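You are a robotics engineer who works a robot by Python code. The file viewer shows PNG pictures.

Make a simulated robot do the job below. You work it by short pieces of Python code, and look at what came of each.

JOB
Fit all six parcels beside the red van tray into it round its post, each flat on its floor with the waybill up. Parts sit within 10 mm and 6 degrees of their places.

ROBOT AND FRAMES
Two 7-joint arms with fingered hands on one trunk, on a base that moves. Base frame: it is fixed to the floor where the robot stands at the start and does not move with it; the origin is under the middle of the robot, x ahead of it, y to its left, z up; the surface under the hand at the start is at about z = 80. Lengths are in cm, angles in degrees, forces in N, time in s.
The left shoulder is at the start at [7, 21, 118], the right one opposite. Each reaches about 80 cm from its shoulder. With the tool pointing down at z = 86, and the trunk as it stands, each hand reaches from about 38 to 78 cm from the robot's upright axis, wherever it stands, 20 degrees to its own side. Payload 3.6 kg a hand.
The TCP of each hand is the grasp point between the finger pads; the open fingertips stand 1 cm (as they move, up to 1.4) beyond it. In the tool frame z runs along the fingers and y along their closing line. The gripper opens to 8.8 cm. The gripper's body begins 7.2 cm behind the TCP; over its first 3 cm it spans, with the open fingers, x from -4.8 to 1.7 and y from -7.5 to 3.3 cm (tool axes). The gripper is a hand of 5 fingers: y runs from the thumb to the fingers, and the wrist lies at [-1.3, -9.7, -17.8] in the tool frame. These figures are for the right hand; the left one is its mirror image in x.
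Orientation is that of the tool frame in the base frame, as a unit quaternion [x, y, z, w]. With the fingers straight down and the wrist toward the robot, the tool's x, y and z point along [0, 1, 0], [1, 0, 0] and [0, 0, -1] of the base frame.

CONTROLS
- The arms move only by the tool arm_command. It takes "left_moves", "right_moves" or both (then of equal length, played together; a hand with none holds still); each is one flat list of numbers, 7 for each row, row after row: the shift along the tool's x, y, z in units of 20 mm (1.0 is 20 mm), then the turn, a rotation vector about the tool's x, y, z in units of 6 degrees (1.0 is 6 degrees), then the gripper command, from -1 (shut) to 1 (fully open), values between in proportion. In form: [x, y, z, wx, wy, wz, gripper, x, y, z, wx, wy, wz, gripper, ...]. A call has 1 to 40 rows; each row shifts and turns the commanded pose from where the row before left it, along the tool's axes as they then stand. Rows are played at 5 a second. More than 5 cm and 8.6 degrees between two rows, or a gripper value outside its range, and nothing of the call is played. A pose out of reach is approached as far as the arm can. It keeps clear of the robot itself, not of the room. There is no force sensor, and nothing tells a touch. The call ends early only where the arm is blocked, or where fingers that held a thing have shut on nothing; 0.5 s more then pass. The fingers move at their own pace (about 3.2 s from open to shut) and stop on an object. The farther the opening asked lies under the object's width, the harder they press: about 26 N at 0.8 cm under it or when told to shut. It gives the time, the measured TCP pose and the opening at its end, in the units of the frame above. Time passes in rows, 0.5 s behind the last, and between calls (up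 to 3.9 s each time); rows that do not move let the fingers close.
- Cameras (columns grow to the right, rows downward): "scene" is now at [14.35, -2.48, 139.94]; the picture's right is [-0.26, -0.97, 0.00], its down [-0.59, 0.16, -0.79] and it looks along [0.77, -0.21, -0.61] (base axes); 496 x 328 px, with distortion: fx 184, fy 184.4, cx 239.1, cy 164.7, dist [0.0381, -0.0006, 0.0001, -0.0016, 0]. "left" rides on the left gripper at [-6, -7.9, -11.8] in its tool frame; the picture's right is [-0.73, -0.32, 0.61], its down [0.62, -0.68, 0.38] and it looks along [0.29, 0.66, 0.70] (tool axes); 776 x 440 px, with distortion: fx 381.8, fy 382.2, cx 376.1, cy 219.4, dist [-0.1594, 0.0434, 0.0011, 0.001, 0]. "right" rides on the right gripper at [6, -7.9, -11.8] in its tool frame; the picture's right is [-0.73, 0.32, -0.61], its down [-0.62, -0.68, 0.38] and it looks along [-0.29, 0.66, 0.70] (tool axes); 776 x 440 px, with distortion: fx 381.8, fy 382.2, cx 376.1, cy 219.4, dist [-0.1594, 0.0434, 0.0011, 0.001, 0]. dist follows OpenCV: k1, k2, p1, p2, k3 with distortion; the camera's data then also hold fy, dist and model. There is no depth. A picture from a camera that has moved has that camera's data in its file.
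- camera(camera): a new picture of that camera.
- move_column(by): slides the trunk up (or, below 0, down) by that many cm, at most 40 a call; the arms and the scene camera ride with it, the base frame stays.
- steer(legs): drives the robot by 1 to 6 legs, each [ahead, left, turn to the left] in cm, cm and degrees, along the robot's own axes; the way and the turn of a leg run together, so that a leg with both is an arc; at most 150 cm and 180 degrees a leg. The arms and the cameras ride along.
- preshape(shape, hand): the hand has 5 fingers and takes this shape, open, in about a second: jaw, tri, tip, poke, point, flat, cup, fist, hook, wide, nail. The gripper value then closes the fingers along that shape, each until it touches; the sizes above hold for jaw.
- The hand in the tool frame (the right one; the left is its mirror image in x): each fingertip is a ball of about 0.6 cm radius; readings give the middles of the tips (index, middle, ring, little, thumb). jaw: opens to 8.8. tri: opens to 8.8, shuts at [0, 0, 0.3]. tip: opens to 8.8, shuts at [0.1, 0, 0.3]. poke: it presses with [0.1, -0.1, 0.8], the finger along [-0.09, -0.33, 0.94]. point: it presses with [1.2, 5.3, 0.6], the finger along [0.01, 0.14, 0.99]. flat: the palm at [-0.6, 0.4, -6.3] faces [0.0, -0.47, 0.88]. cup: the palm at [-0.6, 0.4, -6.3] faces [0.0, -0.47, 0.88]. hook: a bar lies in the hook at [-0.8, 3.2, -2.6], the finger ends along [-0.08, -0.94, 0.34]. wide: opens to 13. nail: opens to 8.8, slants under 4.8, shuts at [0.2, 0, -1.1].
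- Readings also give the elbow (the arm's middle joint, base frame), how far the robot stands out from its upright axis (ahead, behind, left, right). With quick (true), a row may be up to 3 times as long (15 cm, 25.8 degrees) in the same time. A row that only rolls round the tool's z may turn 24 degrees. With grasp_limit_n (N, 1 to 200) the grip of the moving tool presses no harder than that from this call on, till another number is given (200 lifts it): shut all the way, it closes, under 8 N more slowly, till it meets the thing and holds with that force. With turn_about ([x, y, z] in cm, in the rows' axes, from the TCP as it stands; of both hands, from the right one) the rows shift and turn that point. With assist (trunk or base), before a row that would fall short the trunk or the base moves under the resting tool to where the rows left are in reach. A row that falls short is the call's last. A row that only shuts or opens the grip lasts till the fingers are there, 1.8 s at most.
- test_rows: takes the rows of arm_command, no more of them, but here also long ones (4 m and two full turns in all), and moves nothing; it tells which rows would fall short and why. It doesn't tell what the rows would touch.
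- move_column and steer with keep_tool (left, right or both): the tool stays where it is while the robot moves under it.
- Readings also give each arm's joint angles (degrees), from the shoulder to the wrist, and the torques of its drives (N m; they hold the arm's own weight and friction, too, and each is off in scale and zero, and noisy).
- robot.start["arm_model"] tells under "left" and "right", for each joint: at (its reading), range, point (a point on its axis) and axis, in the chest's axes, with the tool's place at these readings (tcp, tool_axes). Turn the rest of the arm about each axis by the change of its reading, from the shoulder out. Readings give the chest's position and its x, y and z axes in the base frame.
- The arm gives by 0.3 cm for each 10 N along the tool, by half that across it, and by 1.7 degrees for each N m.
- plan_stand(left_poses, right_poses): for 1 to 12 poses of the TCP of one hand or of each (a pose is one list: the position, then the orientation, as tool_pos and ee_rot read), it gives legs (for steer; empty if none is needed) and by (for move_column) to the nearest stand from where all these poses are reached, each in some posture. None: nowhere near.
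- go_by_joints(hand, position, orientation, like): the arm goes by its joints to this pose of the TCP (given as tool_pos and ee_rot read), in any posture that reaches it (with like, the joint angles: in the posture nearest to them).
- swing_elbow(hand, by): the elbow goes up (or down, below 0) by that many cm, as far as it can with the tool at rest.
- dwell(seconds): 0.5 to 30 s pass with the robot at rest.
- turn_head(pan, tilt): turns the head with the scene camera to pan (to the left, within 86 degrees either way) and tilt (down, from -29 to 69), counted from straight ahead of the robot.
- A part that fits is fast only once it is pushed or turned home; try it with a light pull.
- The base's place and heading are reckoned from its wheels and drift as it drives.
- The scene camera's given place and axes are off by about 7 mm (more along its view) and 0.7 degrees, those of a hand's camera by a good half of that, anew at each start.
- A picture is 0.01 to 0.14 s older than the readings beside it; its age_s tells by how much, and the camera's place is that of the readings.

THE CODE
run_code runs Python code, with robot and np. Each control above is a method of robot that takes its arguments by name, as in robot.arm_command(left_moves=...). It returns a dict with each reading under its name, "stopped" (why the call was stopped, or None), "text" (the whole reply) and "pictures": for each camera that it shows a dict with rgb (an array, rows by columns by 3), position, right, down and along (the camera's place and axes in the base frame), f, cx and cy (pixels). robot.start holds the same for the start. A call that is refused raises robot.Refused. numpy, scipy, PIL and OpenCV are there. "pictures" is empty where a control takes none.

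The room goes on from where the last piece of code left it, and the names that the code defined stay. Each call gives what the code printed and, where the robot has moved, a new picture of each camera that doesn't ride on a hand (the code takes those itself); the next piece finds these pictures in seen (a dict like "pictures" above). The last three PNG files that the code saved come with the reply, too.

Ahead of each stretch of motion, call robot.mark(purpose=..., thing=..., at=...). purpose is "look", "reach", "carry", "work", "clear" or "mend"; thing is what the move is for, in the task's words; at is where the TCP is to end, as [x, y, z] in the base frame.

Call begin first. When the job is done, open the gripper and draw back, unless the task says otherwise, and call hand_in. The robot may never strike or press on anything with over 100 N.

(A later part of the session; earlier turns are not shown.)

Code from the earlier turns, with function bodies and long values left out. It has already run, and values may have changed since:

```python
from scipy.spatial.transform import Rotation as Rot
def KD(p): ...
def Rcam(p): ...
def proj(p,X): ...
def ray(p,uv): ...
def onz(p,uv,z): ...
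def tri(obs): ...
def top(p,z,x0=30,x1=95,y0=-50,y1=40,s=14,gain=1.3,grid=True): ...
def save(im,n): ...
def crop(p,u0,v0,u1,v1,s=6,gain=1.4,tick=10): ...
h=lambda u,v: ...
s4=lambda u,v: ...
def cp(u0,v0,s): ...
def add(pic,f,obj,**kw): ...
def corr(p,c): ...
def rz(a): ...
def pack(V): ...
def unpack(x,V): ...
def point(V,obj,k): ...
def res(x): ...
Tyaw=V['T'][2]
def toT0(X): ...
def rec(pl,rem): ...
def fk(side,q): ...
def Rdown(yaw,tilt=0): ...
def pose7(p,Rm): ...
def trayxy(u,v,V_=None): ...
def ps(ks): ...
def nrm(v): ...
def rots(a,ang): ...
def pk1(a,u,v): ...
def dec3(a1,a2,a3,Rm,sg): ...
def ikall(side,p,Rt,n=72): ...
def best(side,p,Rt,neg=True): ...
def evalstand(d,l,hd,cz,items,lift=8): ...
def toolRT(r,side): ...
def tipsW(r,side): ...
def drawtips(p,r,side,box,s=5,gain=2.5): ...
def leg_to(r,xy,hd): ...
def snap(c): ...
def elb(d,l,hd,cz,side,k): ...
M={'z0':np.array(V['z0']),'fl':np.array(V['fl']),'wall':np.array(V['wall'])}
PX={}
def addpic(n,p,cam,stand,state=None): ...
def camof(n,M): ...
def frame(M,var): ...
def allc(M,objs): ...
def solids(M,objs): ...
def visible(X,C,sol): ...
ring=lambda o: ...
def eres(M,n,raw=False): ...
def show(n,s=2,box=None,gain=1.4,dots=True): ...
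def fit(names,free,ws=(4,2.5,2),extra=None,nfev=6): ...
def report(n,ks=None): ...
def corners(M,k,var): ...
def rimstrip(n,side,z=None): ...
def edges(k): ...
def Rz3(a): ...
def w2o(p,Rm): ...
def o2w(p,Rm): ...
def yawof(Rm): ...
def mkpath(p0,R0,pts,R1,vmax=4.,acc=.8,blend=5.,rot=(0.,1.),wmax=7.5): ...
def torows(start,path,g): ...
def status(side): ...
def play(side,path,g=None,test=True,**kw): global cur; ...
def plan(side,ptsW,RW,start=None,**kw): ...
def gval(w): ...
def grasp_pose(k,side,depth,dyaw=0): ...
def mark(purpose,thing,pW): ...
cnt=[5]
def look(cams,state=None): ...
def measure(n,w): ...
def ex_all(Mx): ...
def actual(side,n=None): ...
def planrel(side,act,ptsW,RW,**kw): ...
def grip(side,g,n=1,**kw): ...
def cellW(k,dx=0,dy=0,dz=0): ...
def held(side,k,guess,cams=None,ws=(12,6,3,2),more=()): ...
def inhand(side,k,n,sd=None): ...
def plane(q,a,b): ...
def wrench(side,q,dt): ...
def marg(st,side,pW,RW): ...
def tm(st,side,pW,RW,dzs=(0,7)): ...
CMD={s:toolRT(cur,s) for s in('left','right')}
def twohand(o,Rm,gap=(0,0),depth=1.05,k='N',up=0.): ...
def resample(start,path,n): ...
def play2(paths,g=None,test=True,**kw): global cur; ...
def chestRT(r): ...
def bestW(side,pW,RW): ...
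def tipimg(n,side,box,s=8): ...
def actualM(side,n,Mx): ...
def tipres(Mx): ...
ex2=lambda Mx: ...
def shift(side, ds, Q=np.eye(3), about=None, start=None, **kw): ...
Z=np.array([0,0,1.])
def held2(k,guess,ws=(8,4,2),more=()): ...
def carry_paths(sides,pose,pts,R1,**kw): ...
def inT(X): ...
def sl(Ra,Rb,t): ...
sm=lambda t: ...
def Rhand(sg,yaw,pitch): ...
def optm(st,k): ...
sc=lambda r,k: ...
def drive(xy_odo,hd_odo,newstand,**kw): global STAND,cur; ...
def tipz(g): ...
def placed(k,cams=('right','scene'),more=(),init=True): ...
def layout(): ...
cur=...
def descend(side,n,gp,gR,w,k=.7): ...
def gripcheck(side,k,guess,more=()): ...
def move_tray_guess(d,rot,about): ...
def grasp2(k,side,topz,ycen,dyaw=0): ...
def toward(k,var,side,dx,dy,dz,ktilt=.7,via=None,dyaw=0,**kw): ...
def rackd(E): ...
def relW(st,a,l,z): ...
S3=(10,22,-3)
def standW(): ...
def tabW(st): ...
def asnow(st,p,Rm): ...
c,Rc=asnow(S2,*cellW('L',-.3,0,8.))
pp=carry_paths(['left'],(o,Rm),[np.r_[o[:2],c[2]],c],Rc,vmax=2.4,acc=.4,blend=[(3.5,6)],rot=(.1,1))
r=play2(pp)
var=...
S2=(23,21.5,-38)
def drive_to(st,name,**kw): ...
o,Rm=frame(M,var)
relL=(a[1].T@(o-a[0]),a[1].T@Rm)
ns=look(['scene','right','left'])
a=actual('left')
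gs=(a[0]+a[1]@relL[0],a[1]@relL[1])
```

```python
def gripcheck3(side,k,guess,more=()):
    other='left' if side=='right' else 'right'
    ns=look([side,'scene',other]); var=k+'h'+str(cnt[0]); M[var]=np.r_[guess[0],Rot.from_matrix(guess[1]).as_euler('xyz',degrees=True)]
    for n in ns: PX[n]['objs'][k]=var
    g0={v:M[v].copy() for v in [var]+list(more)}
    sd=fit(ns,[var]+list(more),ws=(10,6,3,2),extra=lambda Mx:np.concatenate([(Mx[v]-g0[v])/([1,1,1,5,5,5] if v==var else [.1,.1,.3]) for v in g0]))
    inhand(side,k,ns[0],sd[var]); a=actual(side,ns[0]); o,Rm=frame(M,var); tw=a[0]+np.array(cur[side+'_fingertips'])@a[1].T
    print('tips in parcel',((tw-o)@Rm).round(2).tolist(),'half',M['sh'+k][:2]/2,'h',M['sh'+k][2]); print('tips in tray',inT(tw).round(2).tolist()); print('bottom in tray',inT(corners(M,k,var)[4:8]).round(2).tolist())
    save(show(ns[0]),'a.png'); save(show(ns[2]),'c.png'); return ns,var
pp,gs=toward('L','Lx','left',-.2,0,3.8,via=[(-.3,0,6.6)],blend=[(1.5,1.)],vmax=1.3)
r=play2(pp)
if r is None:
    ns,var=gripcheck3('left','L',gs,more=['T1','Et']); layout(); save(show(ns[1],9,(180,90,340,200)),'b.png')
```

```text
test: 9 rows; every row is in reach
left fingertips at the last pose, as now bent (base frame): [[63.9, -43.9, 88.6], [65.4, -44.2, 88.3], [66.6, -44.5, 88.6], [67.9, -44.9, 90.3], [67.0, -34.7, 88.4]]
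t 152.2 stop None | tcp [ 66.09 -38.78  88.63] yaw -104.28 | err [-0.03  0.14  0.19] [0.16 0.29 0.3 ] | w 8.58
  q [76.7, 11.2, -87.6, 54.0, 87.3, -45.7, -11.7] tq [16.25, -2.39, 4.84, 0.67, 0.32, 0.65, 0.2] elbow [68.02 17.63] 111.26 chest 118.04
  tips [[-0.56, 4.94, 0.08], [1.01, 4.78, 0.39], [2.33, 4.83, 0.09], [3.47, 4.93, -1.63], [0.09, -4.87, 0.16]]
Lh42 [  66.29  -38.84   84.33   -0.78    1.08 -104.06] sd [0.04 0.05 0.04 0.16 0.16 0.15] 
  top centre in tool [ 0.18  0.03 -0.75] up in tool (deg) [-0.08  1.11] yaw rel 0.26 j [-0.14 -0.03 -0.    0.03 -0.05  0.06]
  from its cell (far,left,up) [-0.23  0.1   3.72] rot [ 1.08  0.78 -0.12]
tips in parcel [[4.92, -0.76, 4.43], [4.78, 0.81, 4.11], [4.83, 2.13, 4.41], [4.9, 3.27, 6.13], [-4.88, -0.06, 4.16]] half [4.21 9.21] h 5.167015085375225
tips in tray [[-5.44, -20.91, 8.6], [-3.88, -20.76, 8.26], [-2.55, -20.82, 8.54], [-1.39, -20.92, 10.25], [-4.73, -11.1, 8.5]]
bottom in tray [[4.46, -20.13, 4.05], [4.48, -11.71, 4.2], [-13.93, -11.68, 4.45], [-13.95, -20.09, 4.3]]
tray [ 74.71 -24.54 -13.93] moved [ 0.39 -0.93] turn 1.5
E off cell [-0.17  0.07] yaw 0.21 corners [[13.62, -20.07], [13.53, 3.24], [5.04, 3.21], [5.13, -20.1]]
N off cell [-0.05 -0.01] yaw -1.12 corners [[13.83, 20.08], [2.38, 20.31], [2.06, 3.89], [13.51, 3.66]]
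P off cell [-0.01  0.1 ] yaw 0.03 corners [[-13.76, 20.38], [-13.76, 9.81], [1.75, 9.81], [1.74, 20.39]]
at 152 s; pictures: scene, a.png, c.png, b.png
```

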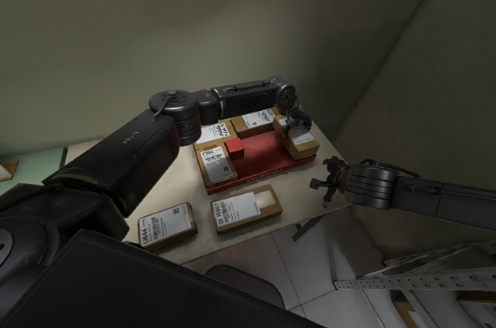

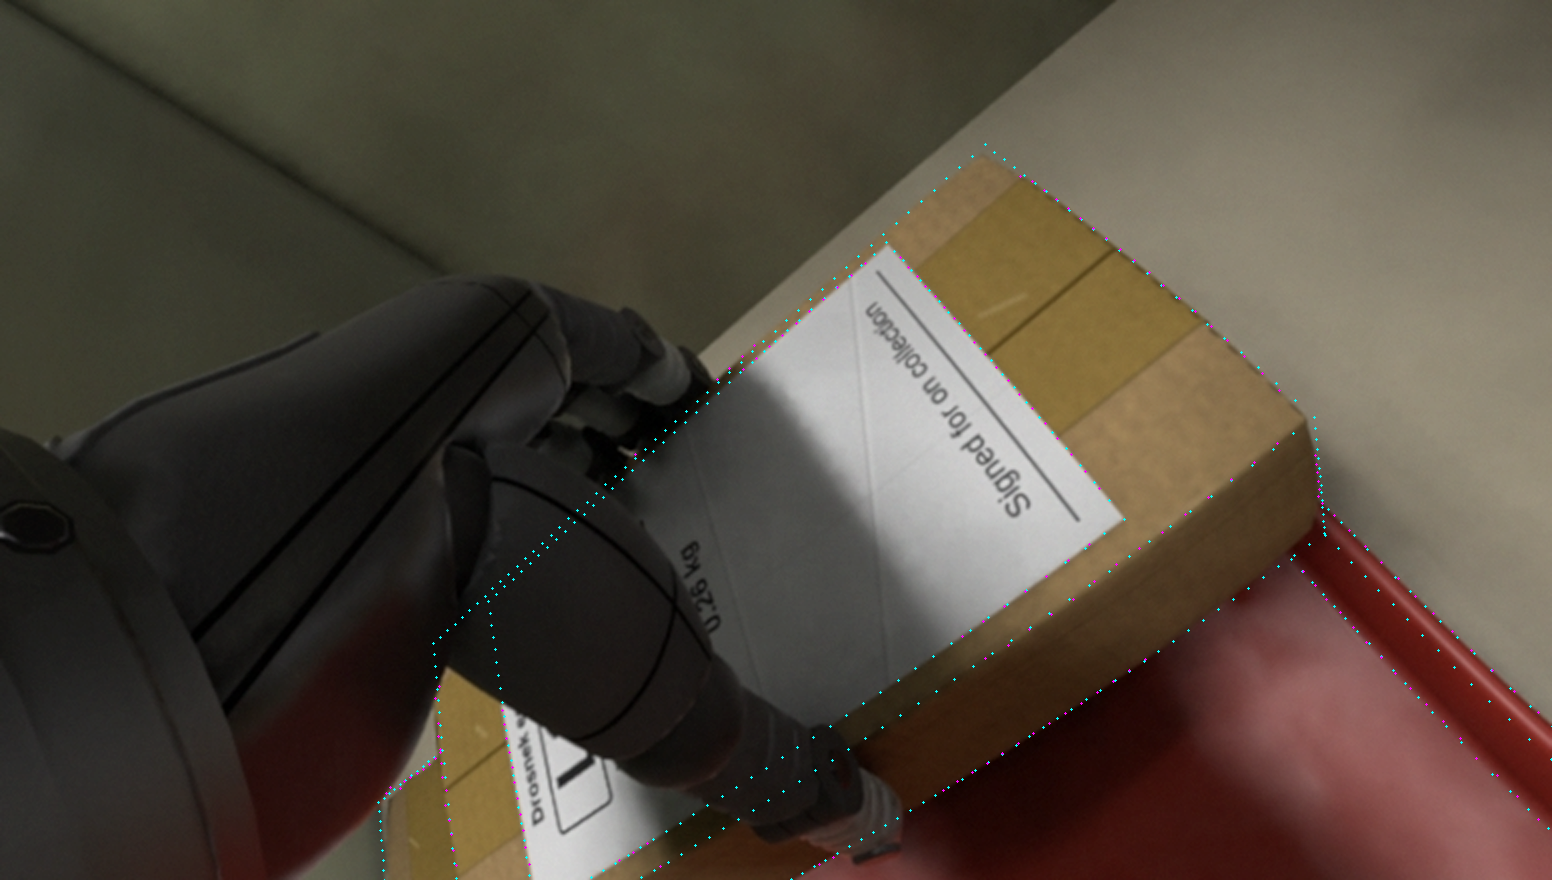

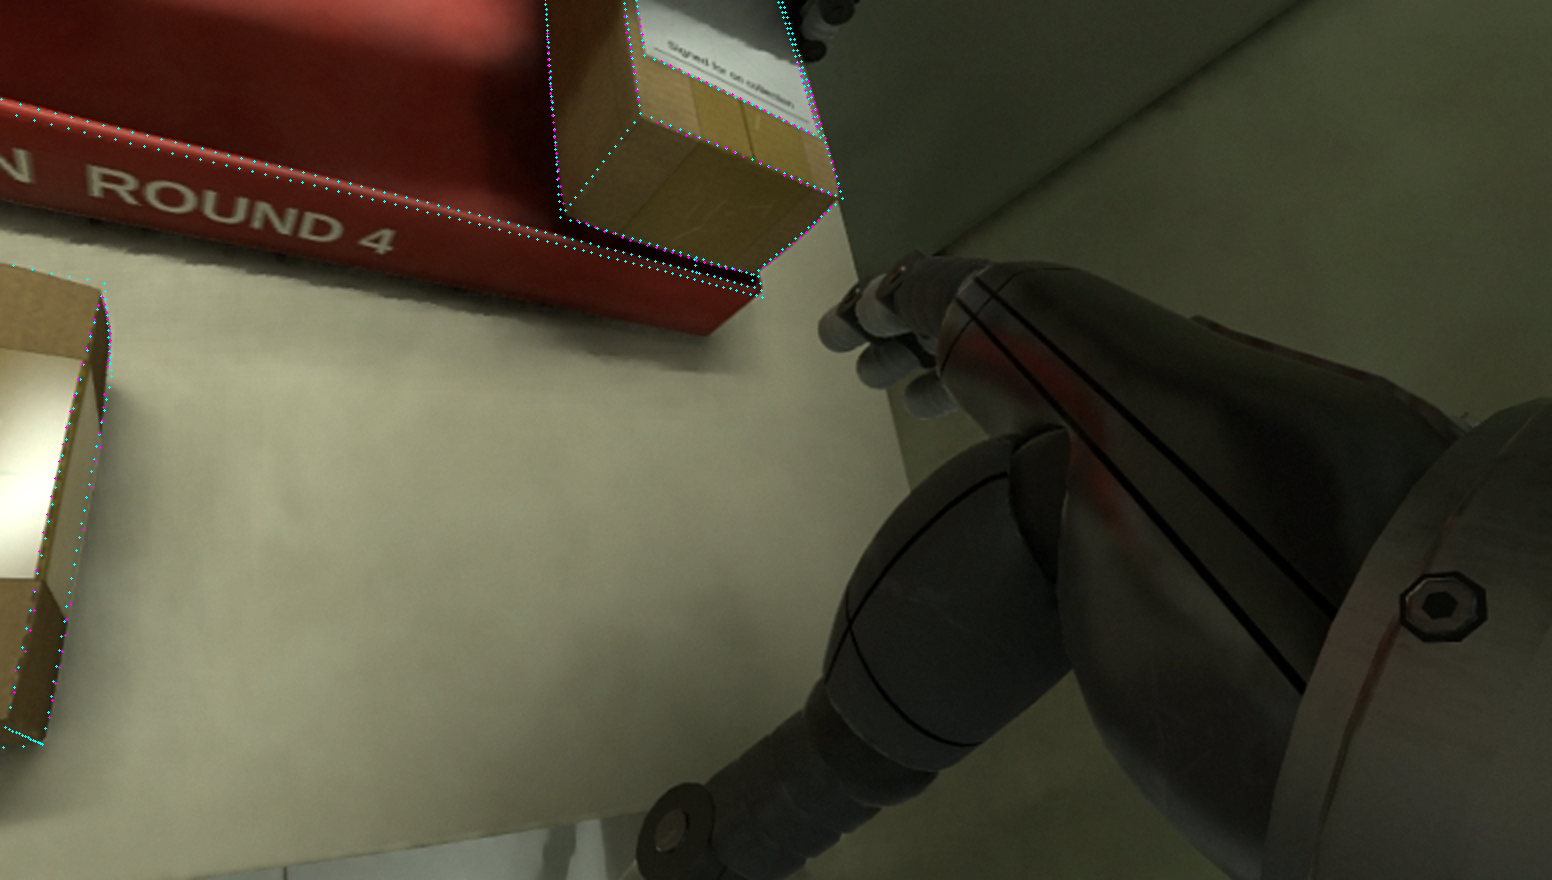

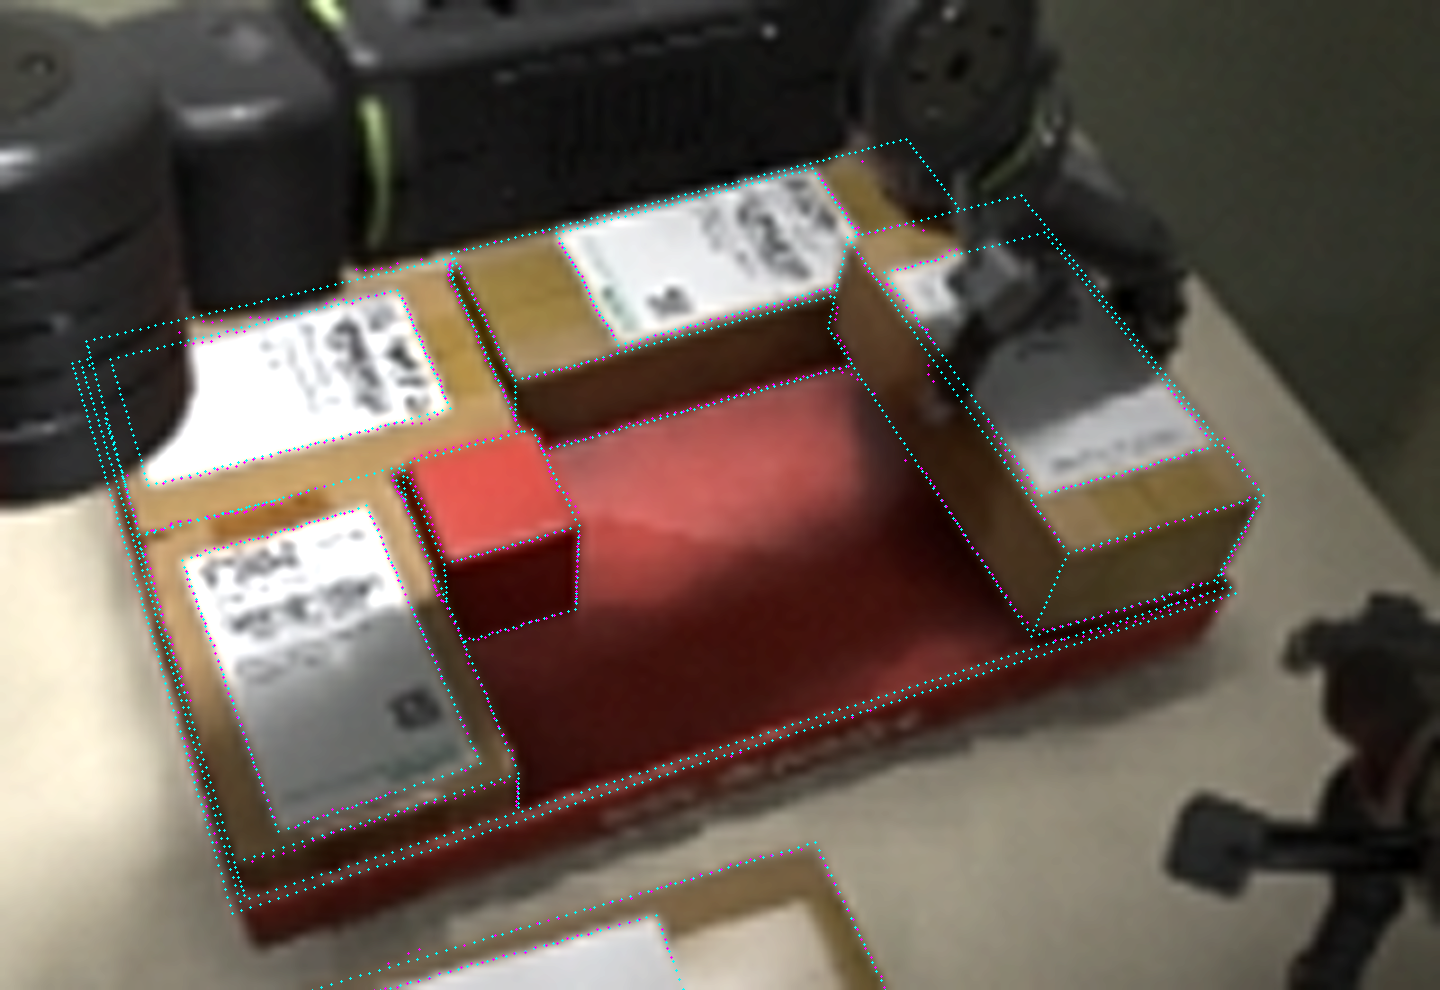

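```python
pp,gs=toward('L',var,'left',.08,-.02,.08,ktilt=.5,via=[(.14,.05,3.35)],blend=.25)
r=play2(pp)
if r is None:
    ns,var=gripcheck3('left','L',gs,more=['T1','Et']); layout(); save(show(ns[1],9,(180,90,340,200)),'b.png')
```

```text
test: 8 rows; every row is in reach
left fingertips at the last pose, as now bent (base frame): [[64.2, -43.9, 85.0], [65.6, -44.2, 84.7], [66.9, -44.6, 85.0], [68.1, -45.0, 86.8], [67.3, -34.7, 84.7]]
t 154.2 stop None | tcp [ 66.25 -39.01  85.04] yaw -104.27 | err [-0.12  0.06  0.24] [0.14 0.04 0.18] | w 8.58
  q [72.7, 9.2, -86.8, 49.0, 86.8, -42.4, -16.0] tq [15.95, -2.54, 4.28, 0.95, 0.23, 0.69, 0.29] elbow [67.18 17.43] 109.02 chest 118.04
  tips [[-0.56, 4.94, 0.08], [1.01, 4.78, 0.39], [2.33, 4.83, 0.09], [3.47, 4.93, -1.63], [0.09, -4.87, 0.16]]
Lh43 [  66.61  -39.11   80.74    0.09    0.29 -103.82] sd [0.04 0.05 0.05 0.17 0.17 0.14] 
  top centre in tool [ 0.31 -0.03 -0.78] up in tool (deg) [-0.34  0.78] yaw rel 0.49 j [-0.11 -0.05  0.    0.   -0.01  0.05]
  from its cell (far,left,up) [ 0.15 -0.17  0.13] rot [ 0.29 -0.09  0.11]
tips in parcel [[4.97, -0.92, 4.38], [4.83, 0.65, 4.06], [4.89, 1.97, 4.35], [4.97, 3.12, 6.07], [-4.83, -0.19, 4.16]] half [4.21 9.21] h 5.167015085375225
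tips in tray [[-5.27, -21.17, 5.02], [-3.7, -21.02, 4.7], [-2.38, -21.08, 4.99], [-1.23, -21.17, 6.71], [-4.55, -11.36, 4.85]]
bottom in tray [[4.86, -20.36, 0.65], [4.85, -11.94, 0.7], [-13.57, -11.98, 0.67], [-13.55, -20.4, 0.62]]
tray [ 74.73 -24.46 -13.93] moved [ 0.39 -0.84] turn 1.5
E off cell [-0.17  0.01] yaw 0.16 corners [[13.61, -20.13], [13.54, 3.17], [5.05, 3.15], [5.11, -20.16]]
N off cell [-0.05 -0.1 ] yaw -1.12 corners [[13.83, 19.99], [2.39, 20.22], [2.06, 3.8], [13.51, 3.57]]
P off cell [-0.01  0.01] yaw 0.03 corners [[-13.76, 20.29], [-13.75, 9.72], [1.75, 9.73], [1.74, 20.3]]
at 154 s; pictures: scene, a.png, c.png, b.png
```

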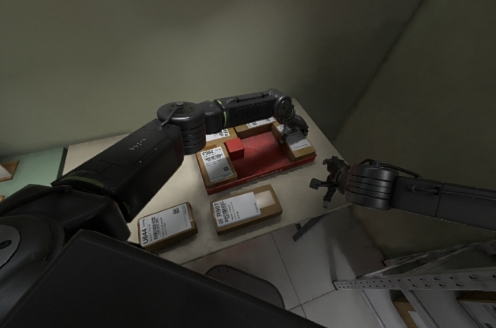

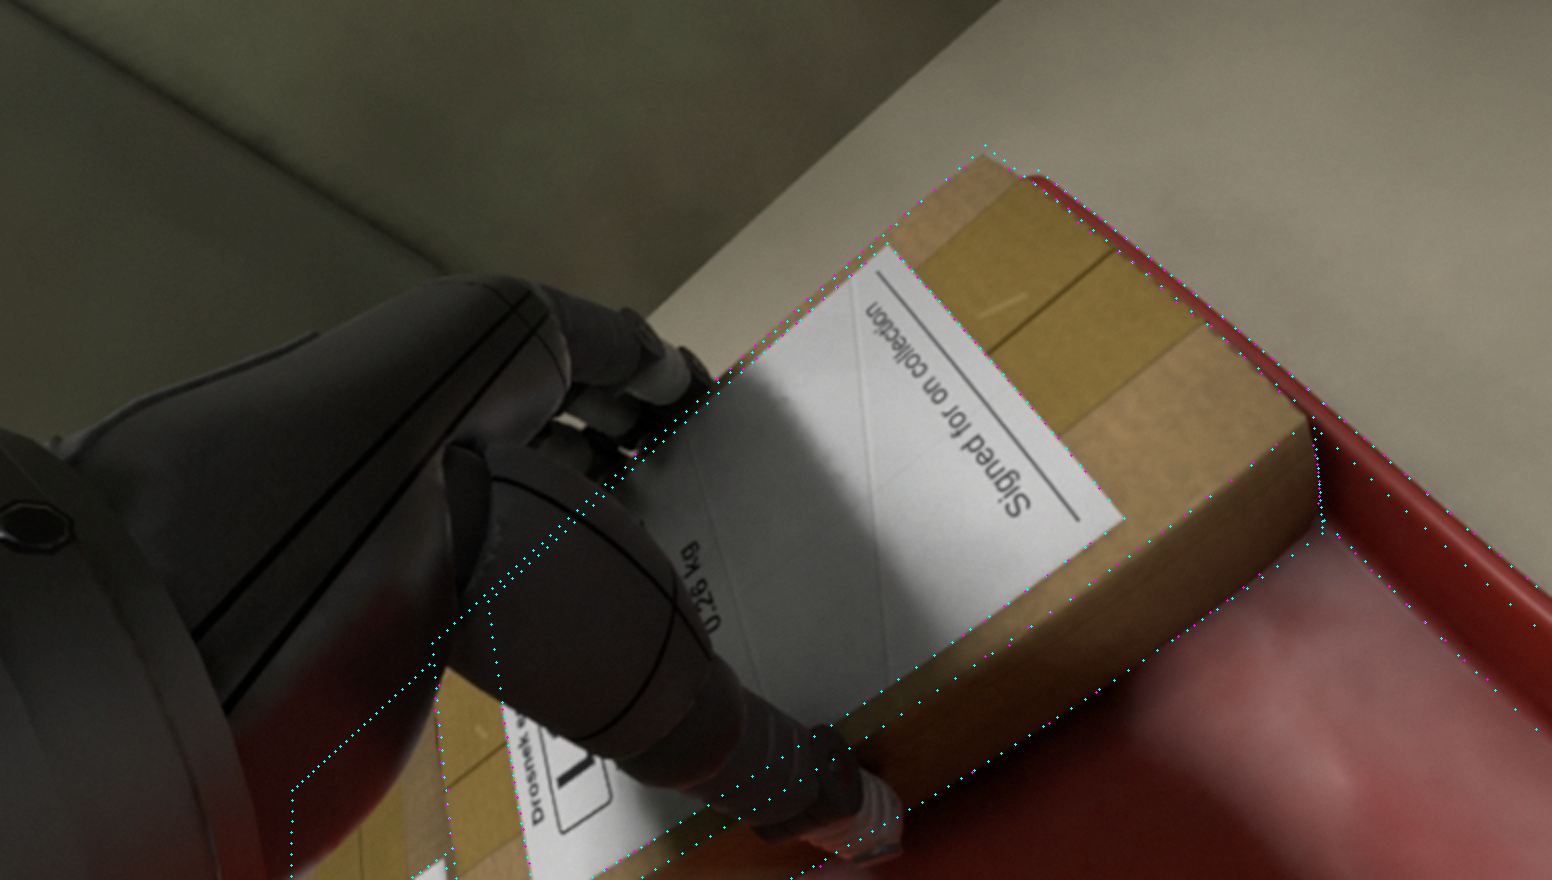

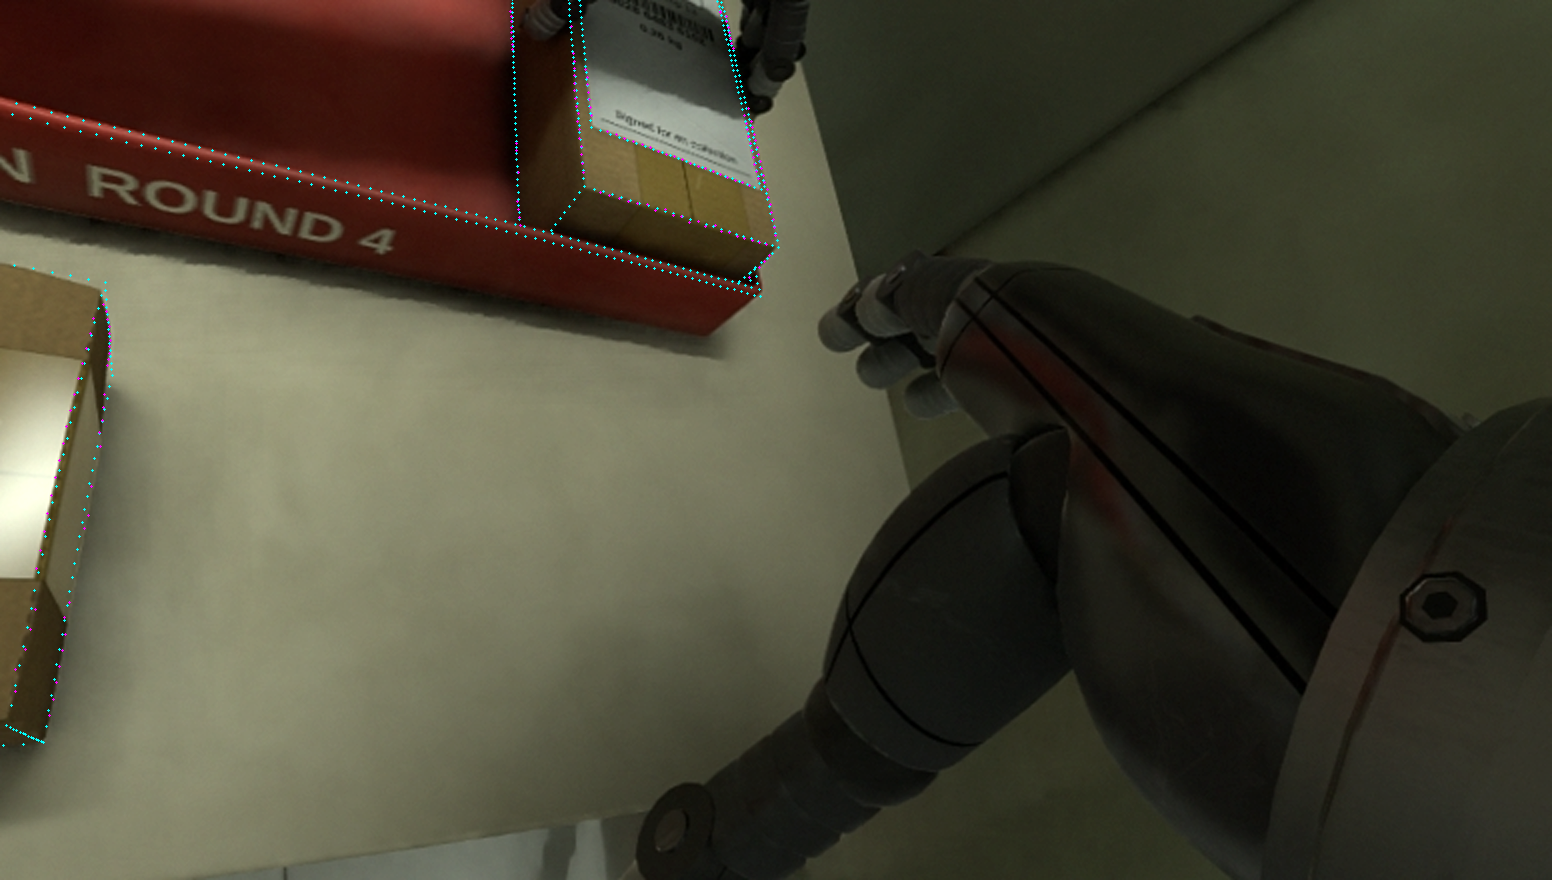

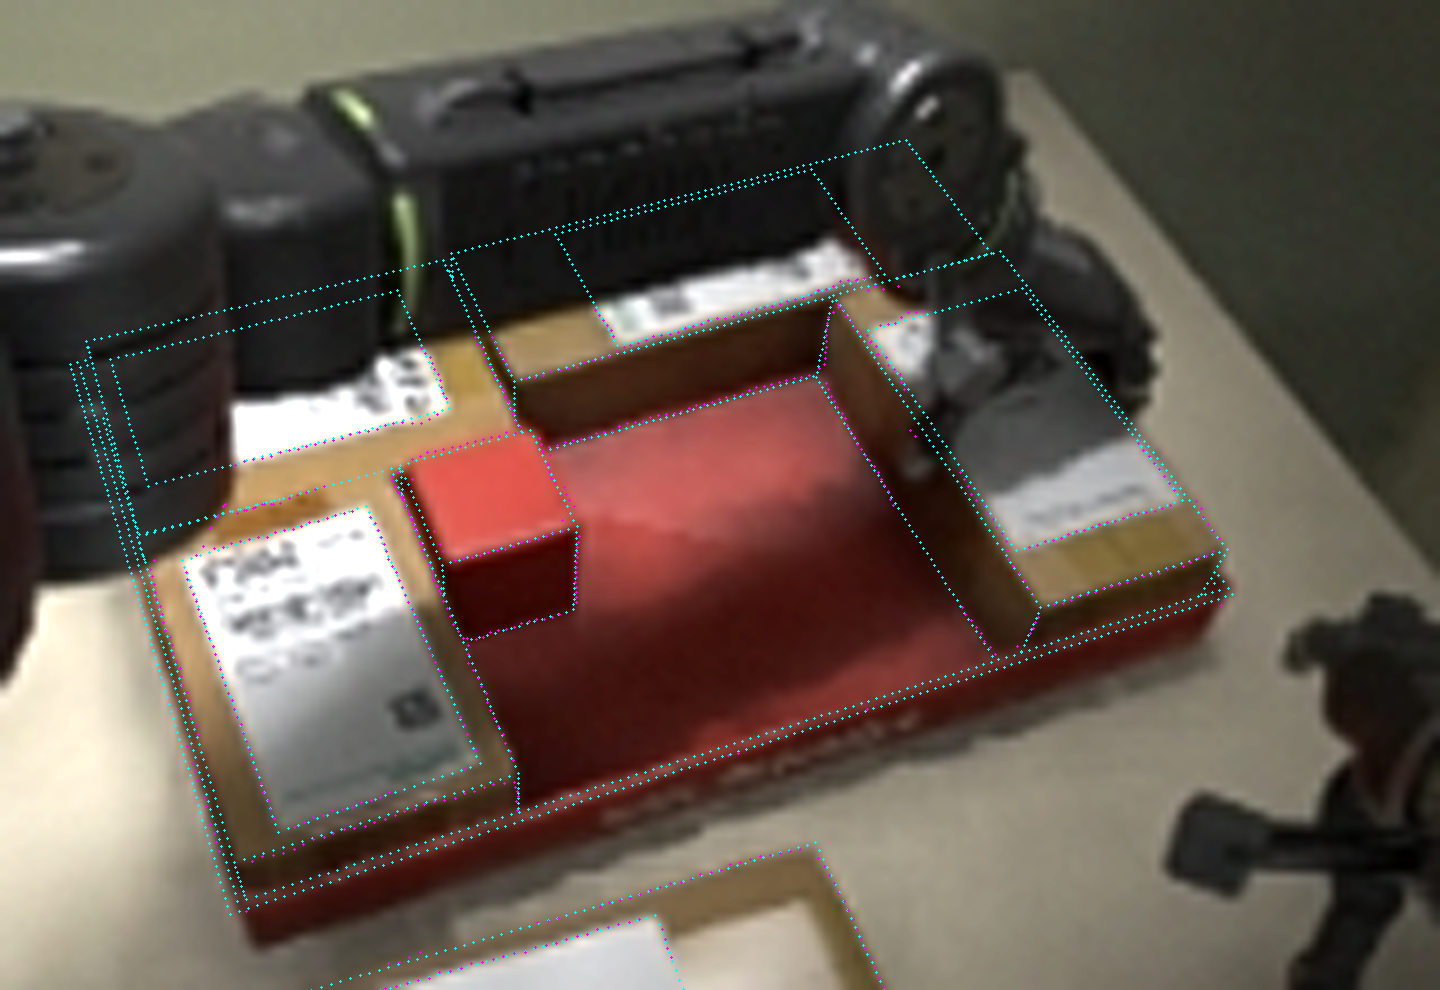

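```python
def handcam(side,p,Rm):
    s=-1 if side=='left' else 1
    q=dict(PX[[n for n in PX if n[0]==side[0].upper() and 'r' in PX[n]][-1]]['p'])
    q['position']=p+Rm@[6*s,-7.9,-11.8]
    q['right']=Rm@nrm(np.array([-.73,.32*s,-.61*s])); q['down']=Rm@nrm(np.array([-.62*s,-.68,.38])); q['along']=Rm@nrm(np.array([-.29*s,.66,.70])); return q
tg=np.array([cellW('U',dz=5)[0],cellW('R',-4.7,0,3)[0]])
for a_,l_,z_,yw in [(65,17,97,-85),(60,20,98,-80),(60,20,98,-70),(58,22,98,-75),(62,18,98,-75),(60,20,98,-52)]:
    pw=relW(S3,a_,l_,z_);Rw=Rdown(Tyaw+S3[2]+yw); m_,q,E=marg(S3+(118,),'left',pw,Rw)
    print((a_,l_,z_,yw),toT0(pw).round(),round(m_),None if q is None else (q.round(),E.round()),proj(handcam('left',pw,Rw),tg).round().tolist())
gpU,gRU=grasp2('U','right',-.9,.1)
for dz in (0,9): print(marg(S3+(118,),'right',gpU+Z*dz,gRU),toT0(gpU))
```

```text
(65, 17, 97, -85) [76. 36.] 8 (array([  95.,   19., -122.,   32.,  156.,  -73.,  -86.]), array([ 48.,  49., 119.])) [[320.0, 68.0], [411.0, 11.0]]
(60, 20, 98, -80) [71. 39.] 19 (array([  98.,   39., -111.,   65.,  138.,  -62.,  -69.]), array([ 44.,  59., 121.])) [[316.0, 65.0], [403.0, 16.0]]
(60, 20, 98, -70) [71. 39.] 27 (array([ 100.,   42., -112.,   72.,  133.,  -54.,  -57.]), array([ 43.,  60., 121.])) [[356.0, 26.0], [452.0, -17.0]]
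(58, 22, 98, -75) [69. 41.] 25 (array([ 101.,   46., -114.,   74.,  135.,  -56.,  -63.]), array([ 42.,  62., 121.])) [[325.0, 47.0], [412.0, 2.0]]
(62, 18, 98, -75) [73. 37.] 22 (array([  97.,   35., -110.,   61.,  136.,  -59.,  -64.]), array([ 45.,  57., 121.])) [[347.0, 44.0], [443.0, -4.0]]
(60, 20, 98, -52) [71. 39.] 34 (array([  96.,   48., -104.,   82.,  111.,  -47.,  -26.]), array([ 42.,  62., 120.])) [[443.0, -40.0], [560.0, -70.0]]
(np.float64(15.736488870024374), array([  94.31,   -4.3 , -123.28,   96.04,   49.89,  -65.26,  114.12]), array([ 46.22,   3.81, 118.81])) [56.38 29.88]
(np.float64(17.125829432803428), array([ 109.59,   -3.1 , -120.11,  102.28,   63.57,  -63.87,  111.42]), array([ 44.95,   3.33, 126.96])) [56.38 29.88]
at 154 s; pictures: none, as the robot has not moved
```

```python
hp,hR=asnow(S3,relW(S3,61,23,98),Rdown(Tyaw+S3[2]-76)); print(toT0(hp), toT0(hp+hR@[1.3,-9.7,-17.8]))
p,Rm=o2w(*CMD['left'])
path=plan('left',[np.r_[p[:2],93],hp],hR,vmax=3.,acc=.7,blend=[(5,6)],rot=(.2,1))
tr=play2({'left':path},g={'left':gval(10.6)},test='only')
if 'every row is in reach' in tr['text']:
    mark('clear','parcel L125',hp)
    grip('left',gval(10.6),1)
    play2({'left':path},g={'left':gval(10.6)},test=False)
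    ns=placed('L',('right','scene','left'))
    save(show(ns[0]),'a.png'); save(show(ns[1],4,(60,60,436,290)),'b.png'); save(show(ns[2]),'c.png')
```

```text
[85.86  2.73] [90.91 11.11]
test: 16 rows; every row is in reach
left fingertips at the last pose, as now bent (base frame): [[79.8, -24.2, 98.0], [81.0, -25.0, 97.7], [82.0, -25.9, 98.0], [82.9, -26.8, 99.8], [86.4, -17.1, 97.9]]
t 155.6 stop None | tcp [ 66.25 -39.05  85.03] yaw -104.27 | err [-0.12  0.02  0.23] [0.14 0.04 0.18] | w 10.67
  q [72.7, 8.9, -86.7, 48.5, 86.9, -42.4, -16.4] tq [14.99, -1.81, 3.55, 0.64, 0.22, 0.36, 0.24] elbow [66.78 17.05] 109.07 chest 118.04
  tips [[-0.51, 5.91, -0.47], [0.93, 5.92, -0.19], [2.34, 5.92, -0.46], [3.42, 5.44, -2.1], [-0.01, -5.94, -0.36]]
t 160.0 stop None | tcp [ 83.45 -20.09  98.08] yaw -128.62 | err [-0.04  0.16  0.08] [-0.07  0.15  0.28] | w 10.71
  q [79.6, 43.7, -74.6, 65.3, 111.0, -73.6, -59.0] tq [13.96, -0.88, 4.55, 0.43, 0.45, 0.17, 0.26] elbow [73.3  34.24] 114.53 chest 118.11
  tips [[-0.5, 5.81, -0.4], [0.93, 5.92, -0.19], [2.34, 5.92, -0.46], [3.56, 5.63, -2.21], [-0.01, -5.94, -0.36]]
tray [ 74.65 -24.63 -14.84] moved [ 0.36 -1.03] turn 0.6
L off cell [ 0.42 -0.02] yaw 0.81 corners [[5.18, -20.1], [5.06, -11.68], [-13.35, -11.94], [-13.23, -20.36]]
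E off cell [0.18 0.29] yaw 1.23 corners [[14.18, -19.77], [13.68, 3.53], [5.19, 3.35], [5.69, -19.95]]
N off cell [-0.26  0.25] yaw -0.07 corners [[13.47, 20.45], [2.03, 20.47], [2.01, 4.05], [13.45, 4.03]]
P off cell [-0.26  0.13] yaw 1.06 corners [[-14.11, 20.27], [-13.91, 9.7], [1.59, 9.99], [1.39, 20.56]]
at 160 s; pictures: scene, a.png, b.png, c.png
```

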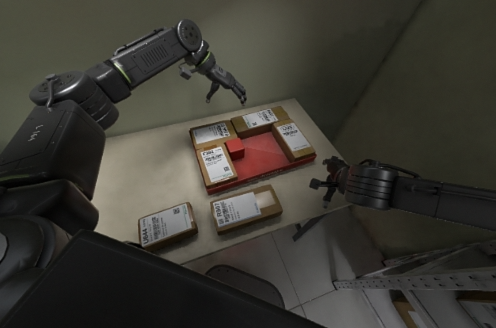

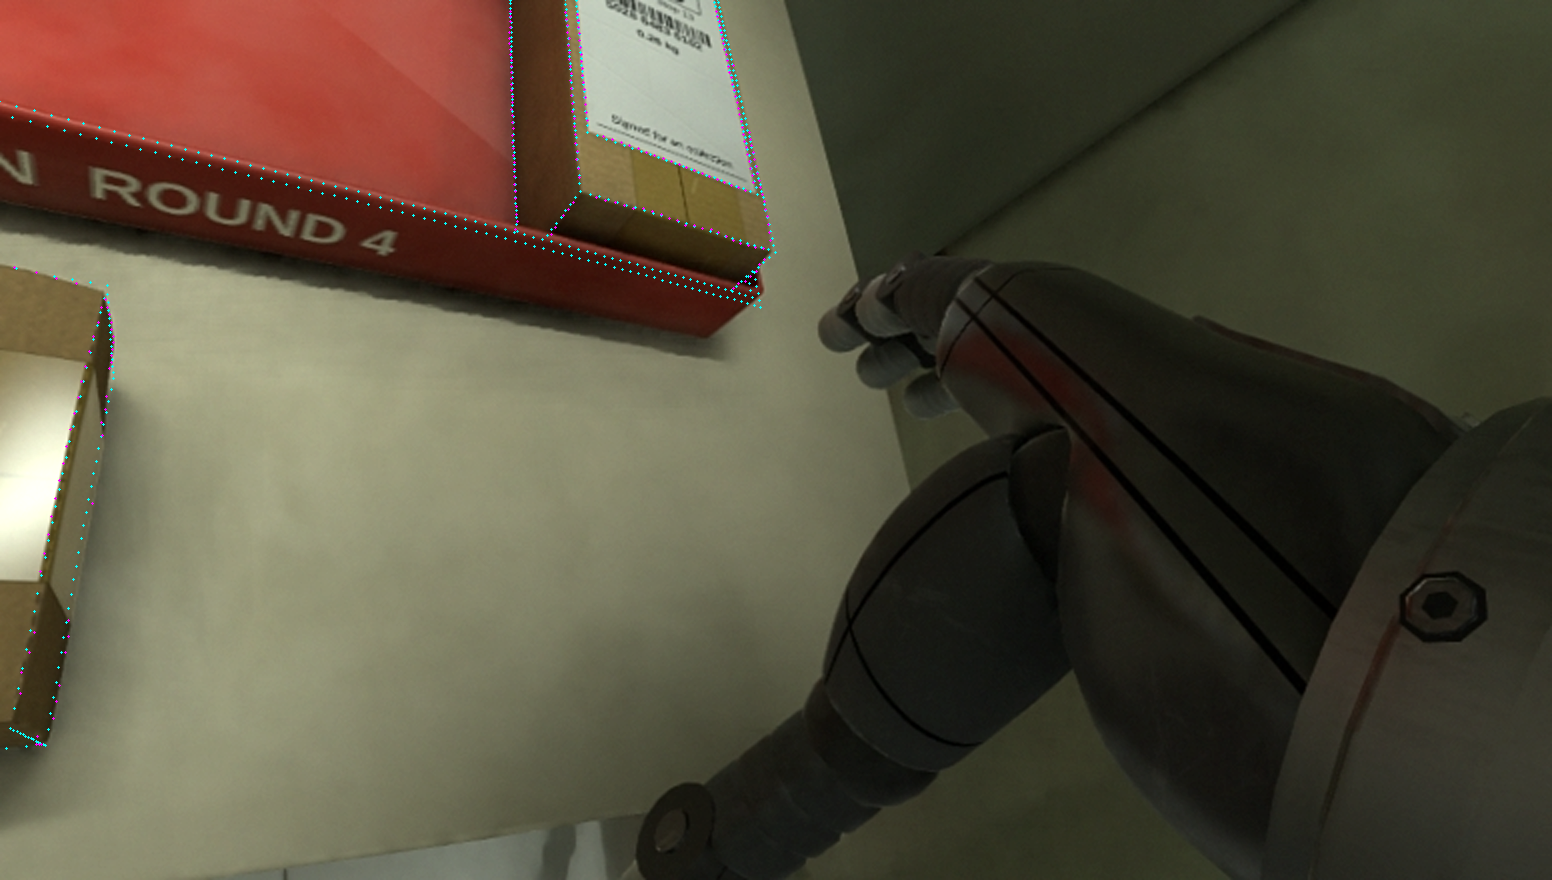

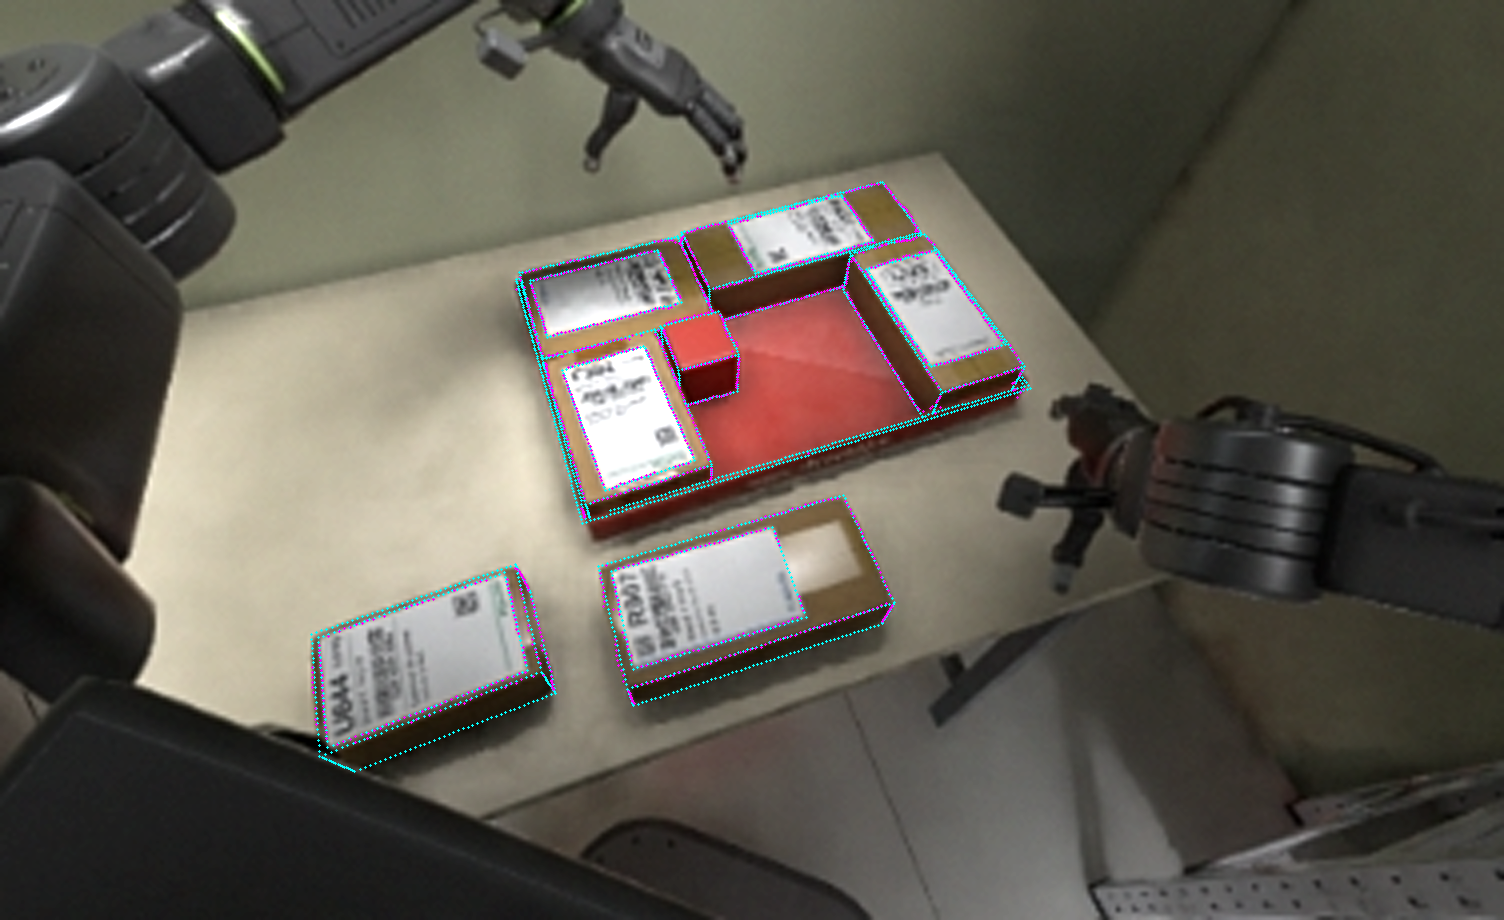

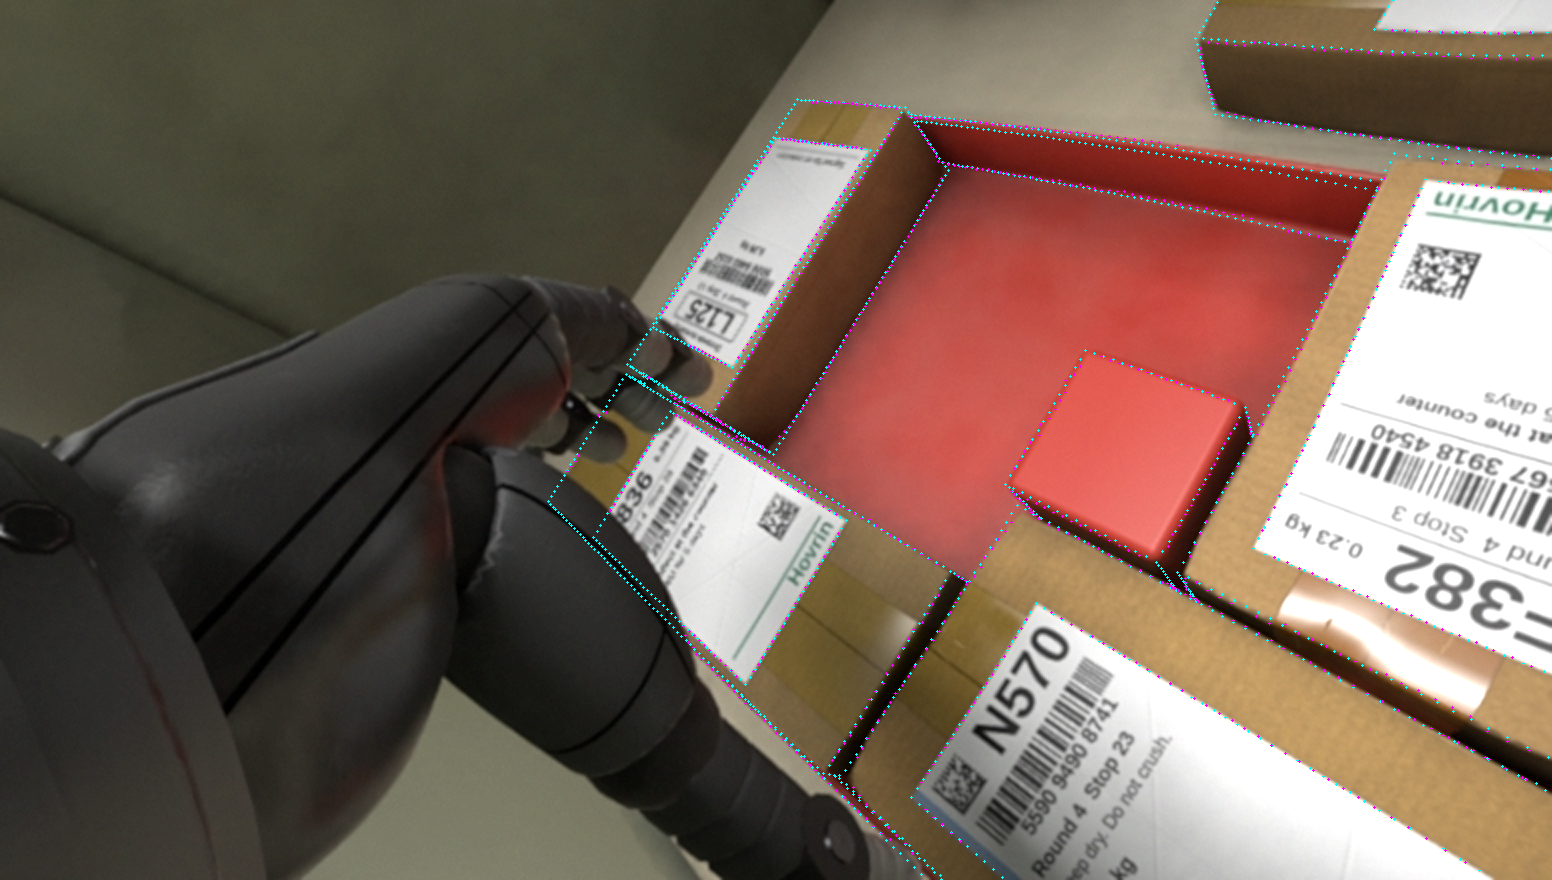

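```python
M['T1']=np.array([74.72,-24.5,-13.93]); fr=['T1','Lt','Et','Nt','Pt']; g0={v:M[v].copy() for v in fr}
fit(ns,fr,ws=(2,2,1.5),extra=lambda Mx:np.concatenate([(Mx[v]-g0[v])/[.1,.1,.3] for v in fr])); layout()
gp,gR=grasp2('R','right',tipz(9.5)-1.15,.15)
mark('reach','parcel R907',gp)
old=drive_to(S3,'stG'); status('left'); status('right')
ns=look(['scene','right','left'])
fit(ns[:1],['stG'],ws=(8,4,2)); print(M['stG'])
fit(ns,['stG'],ws=(6,3,2)); print(M['stG'])
fr=['R0','U0']; g0={v:M[v].copy() for v in fr}
fit(ns,fr,ws=(3,2),extra=lambda Mx:np.concatenate([(Mx[v]-g0[v])/[.1,.1,.3] for v in fr])); print(M['R0'],M['U0'])
save(show(ns[1]),'a.png'); save(show(ns[0],4,(120,50,496,280)),'b.png'); save(show(ns[2]),'c.png')
```

```text
tray [ 74.67 -24.61 -14.57] moved [ 0.37 -1.  ] turn 0.9
L off cell [ 0.33 -0.03] yaw 0.54 corners [[5.08, -20.15], [5.0, -11.73], [-13.41, -11.9], [-13.34, -20.32]]
E off cell [0.13 0.22] yaw 0.98 corners [[14.08, -19.86], [13.68, 3.45], [5.19, 3.3], [5.59, -20.0]]
N off cell [-0.22  0.19] yaw -0.32 corners [[13.55, 20.37], [2.1, 20.44], [2.01, 4.01], [13.45, 3.95]]
P off cell [-0.21  0.13] yaw 0.79 corners [[-14.03, 20.31], [-13.88, 9.74], [1.62, 9.95], [1.47, 20.53]]
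None [15.92, 19.21, -19.8] [10.22 22.76]
t 162.4 stop None | tcp [80.06 20.78 98.2 ] yaw -94.60 | err [-0.12  0.11  0.08] [-0.14  0.08  0.28] | w 10.71
  q [79.6, 43.8, -74.6, 65.5, 110.9, -73.5, -58.8] tq [13.53, -0.91, 4.69, 0.46, 0.52, 0.14, 0.19] elbow [44.12 60.5 ] 114.36 chest 118.06
  tips [[-0.5, 5.81, -0.4], [0.93, 5.92, -0.19], [2.34, 5.92, -0.46], [3.56, 5.63, -2.21], [-0.01, -5.94, -0.36]]
t 162.4 stop None | tcp [53.06 -7.72 91.4 ] yaw -16.42 | err [-0.08  0.09  0.11] [-0.09 -0.07  0.07] | w 12.6
  q [90.0, 48.4, -109.6, 132.4, 37.9, -74.6, 93.6] tq [10.75, 0.04, 5.17, 1.23, -0.34, -0.06, 0.01] elbow [ 36.46 -21.83] 117.24 chest 118.06
  tips [[0.47, 6.8, -0.98], [-0.86, 6.92, -1.0], [-2.31, 6.84, -1.34], [-3.81, 6.38, -3.08], [0.0, -6.93, -1.2]]
[-0.27 -0.71  0.7 ]
[-0.21 -0.63  0.63]
[ 54.2   -8.35 -16.2 ] [ 62.28  13.28 -12.87]
at 162 s; pictures: scene, a.png, b.png, c.png
```

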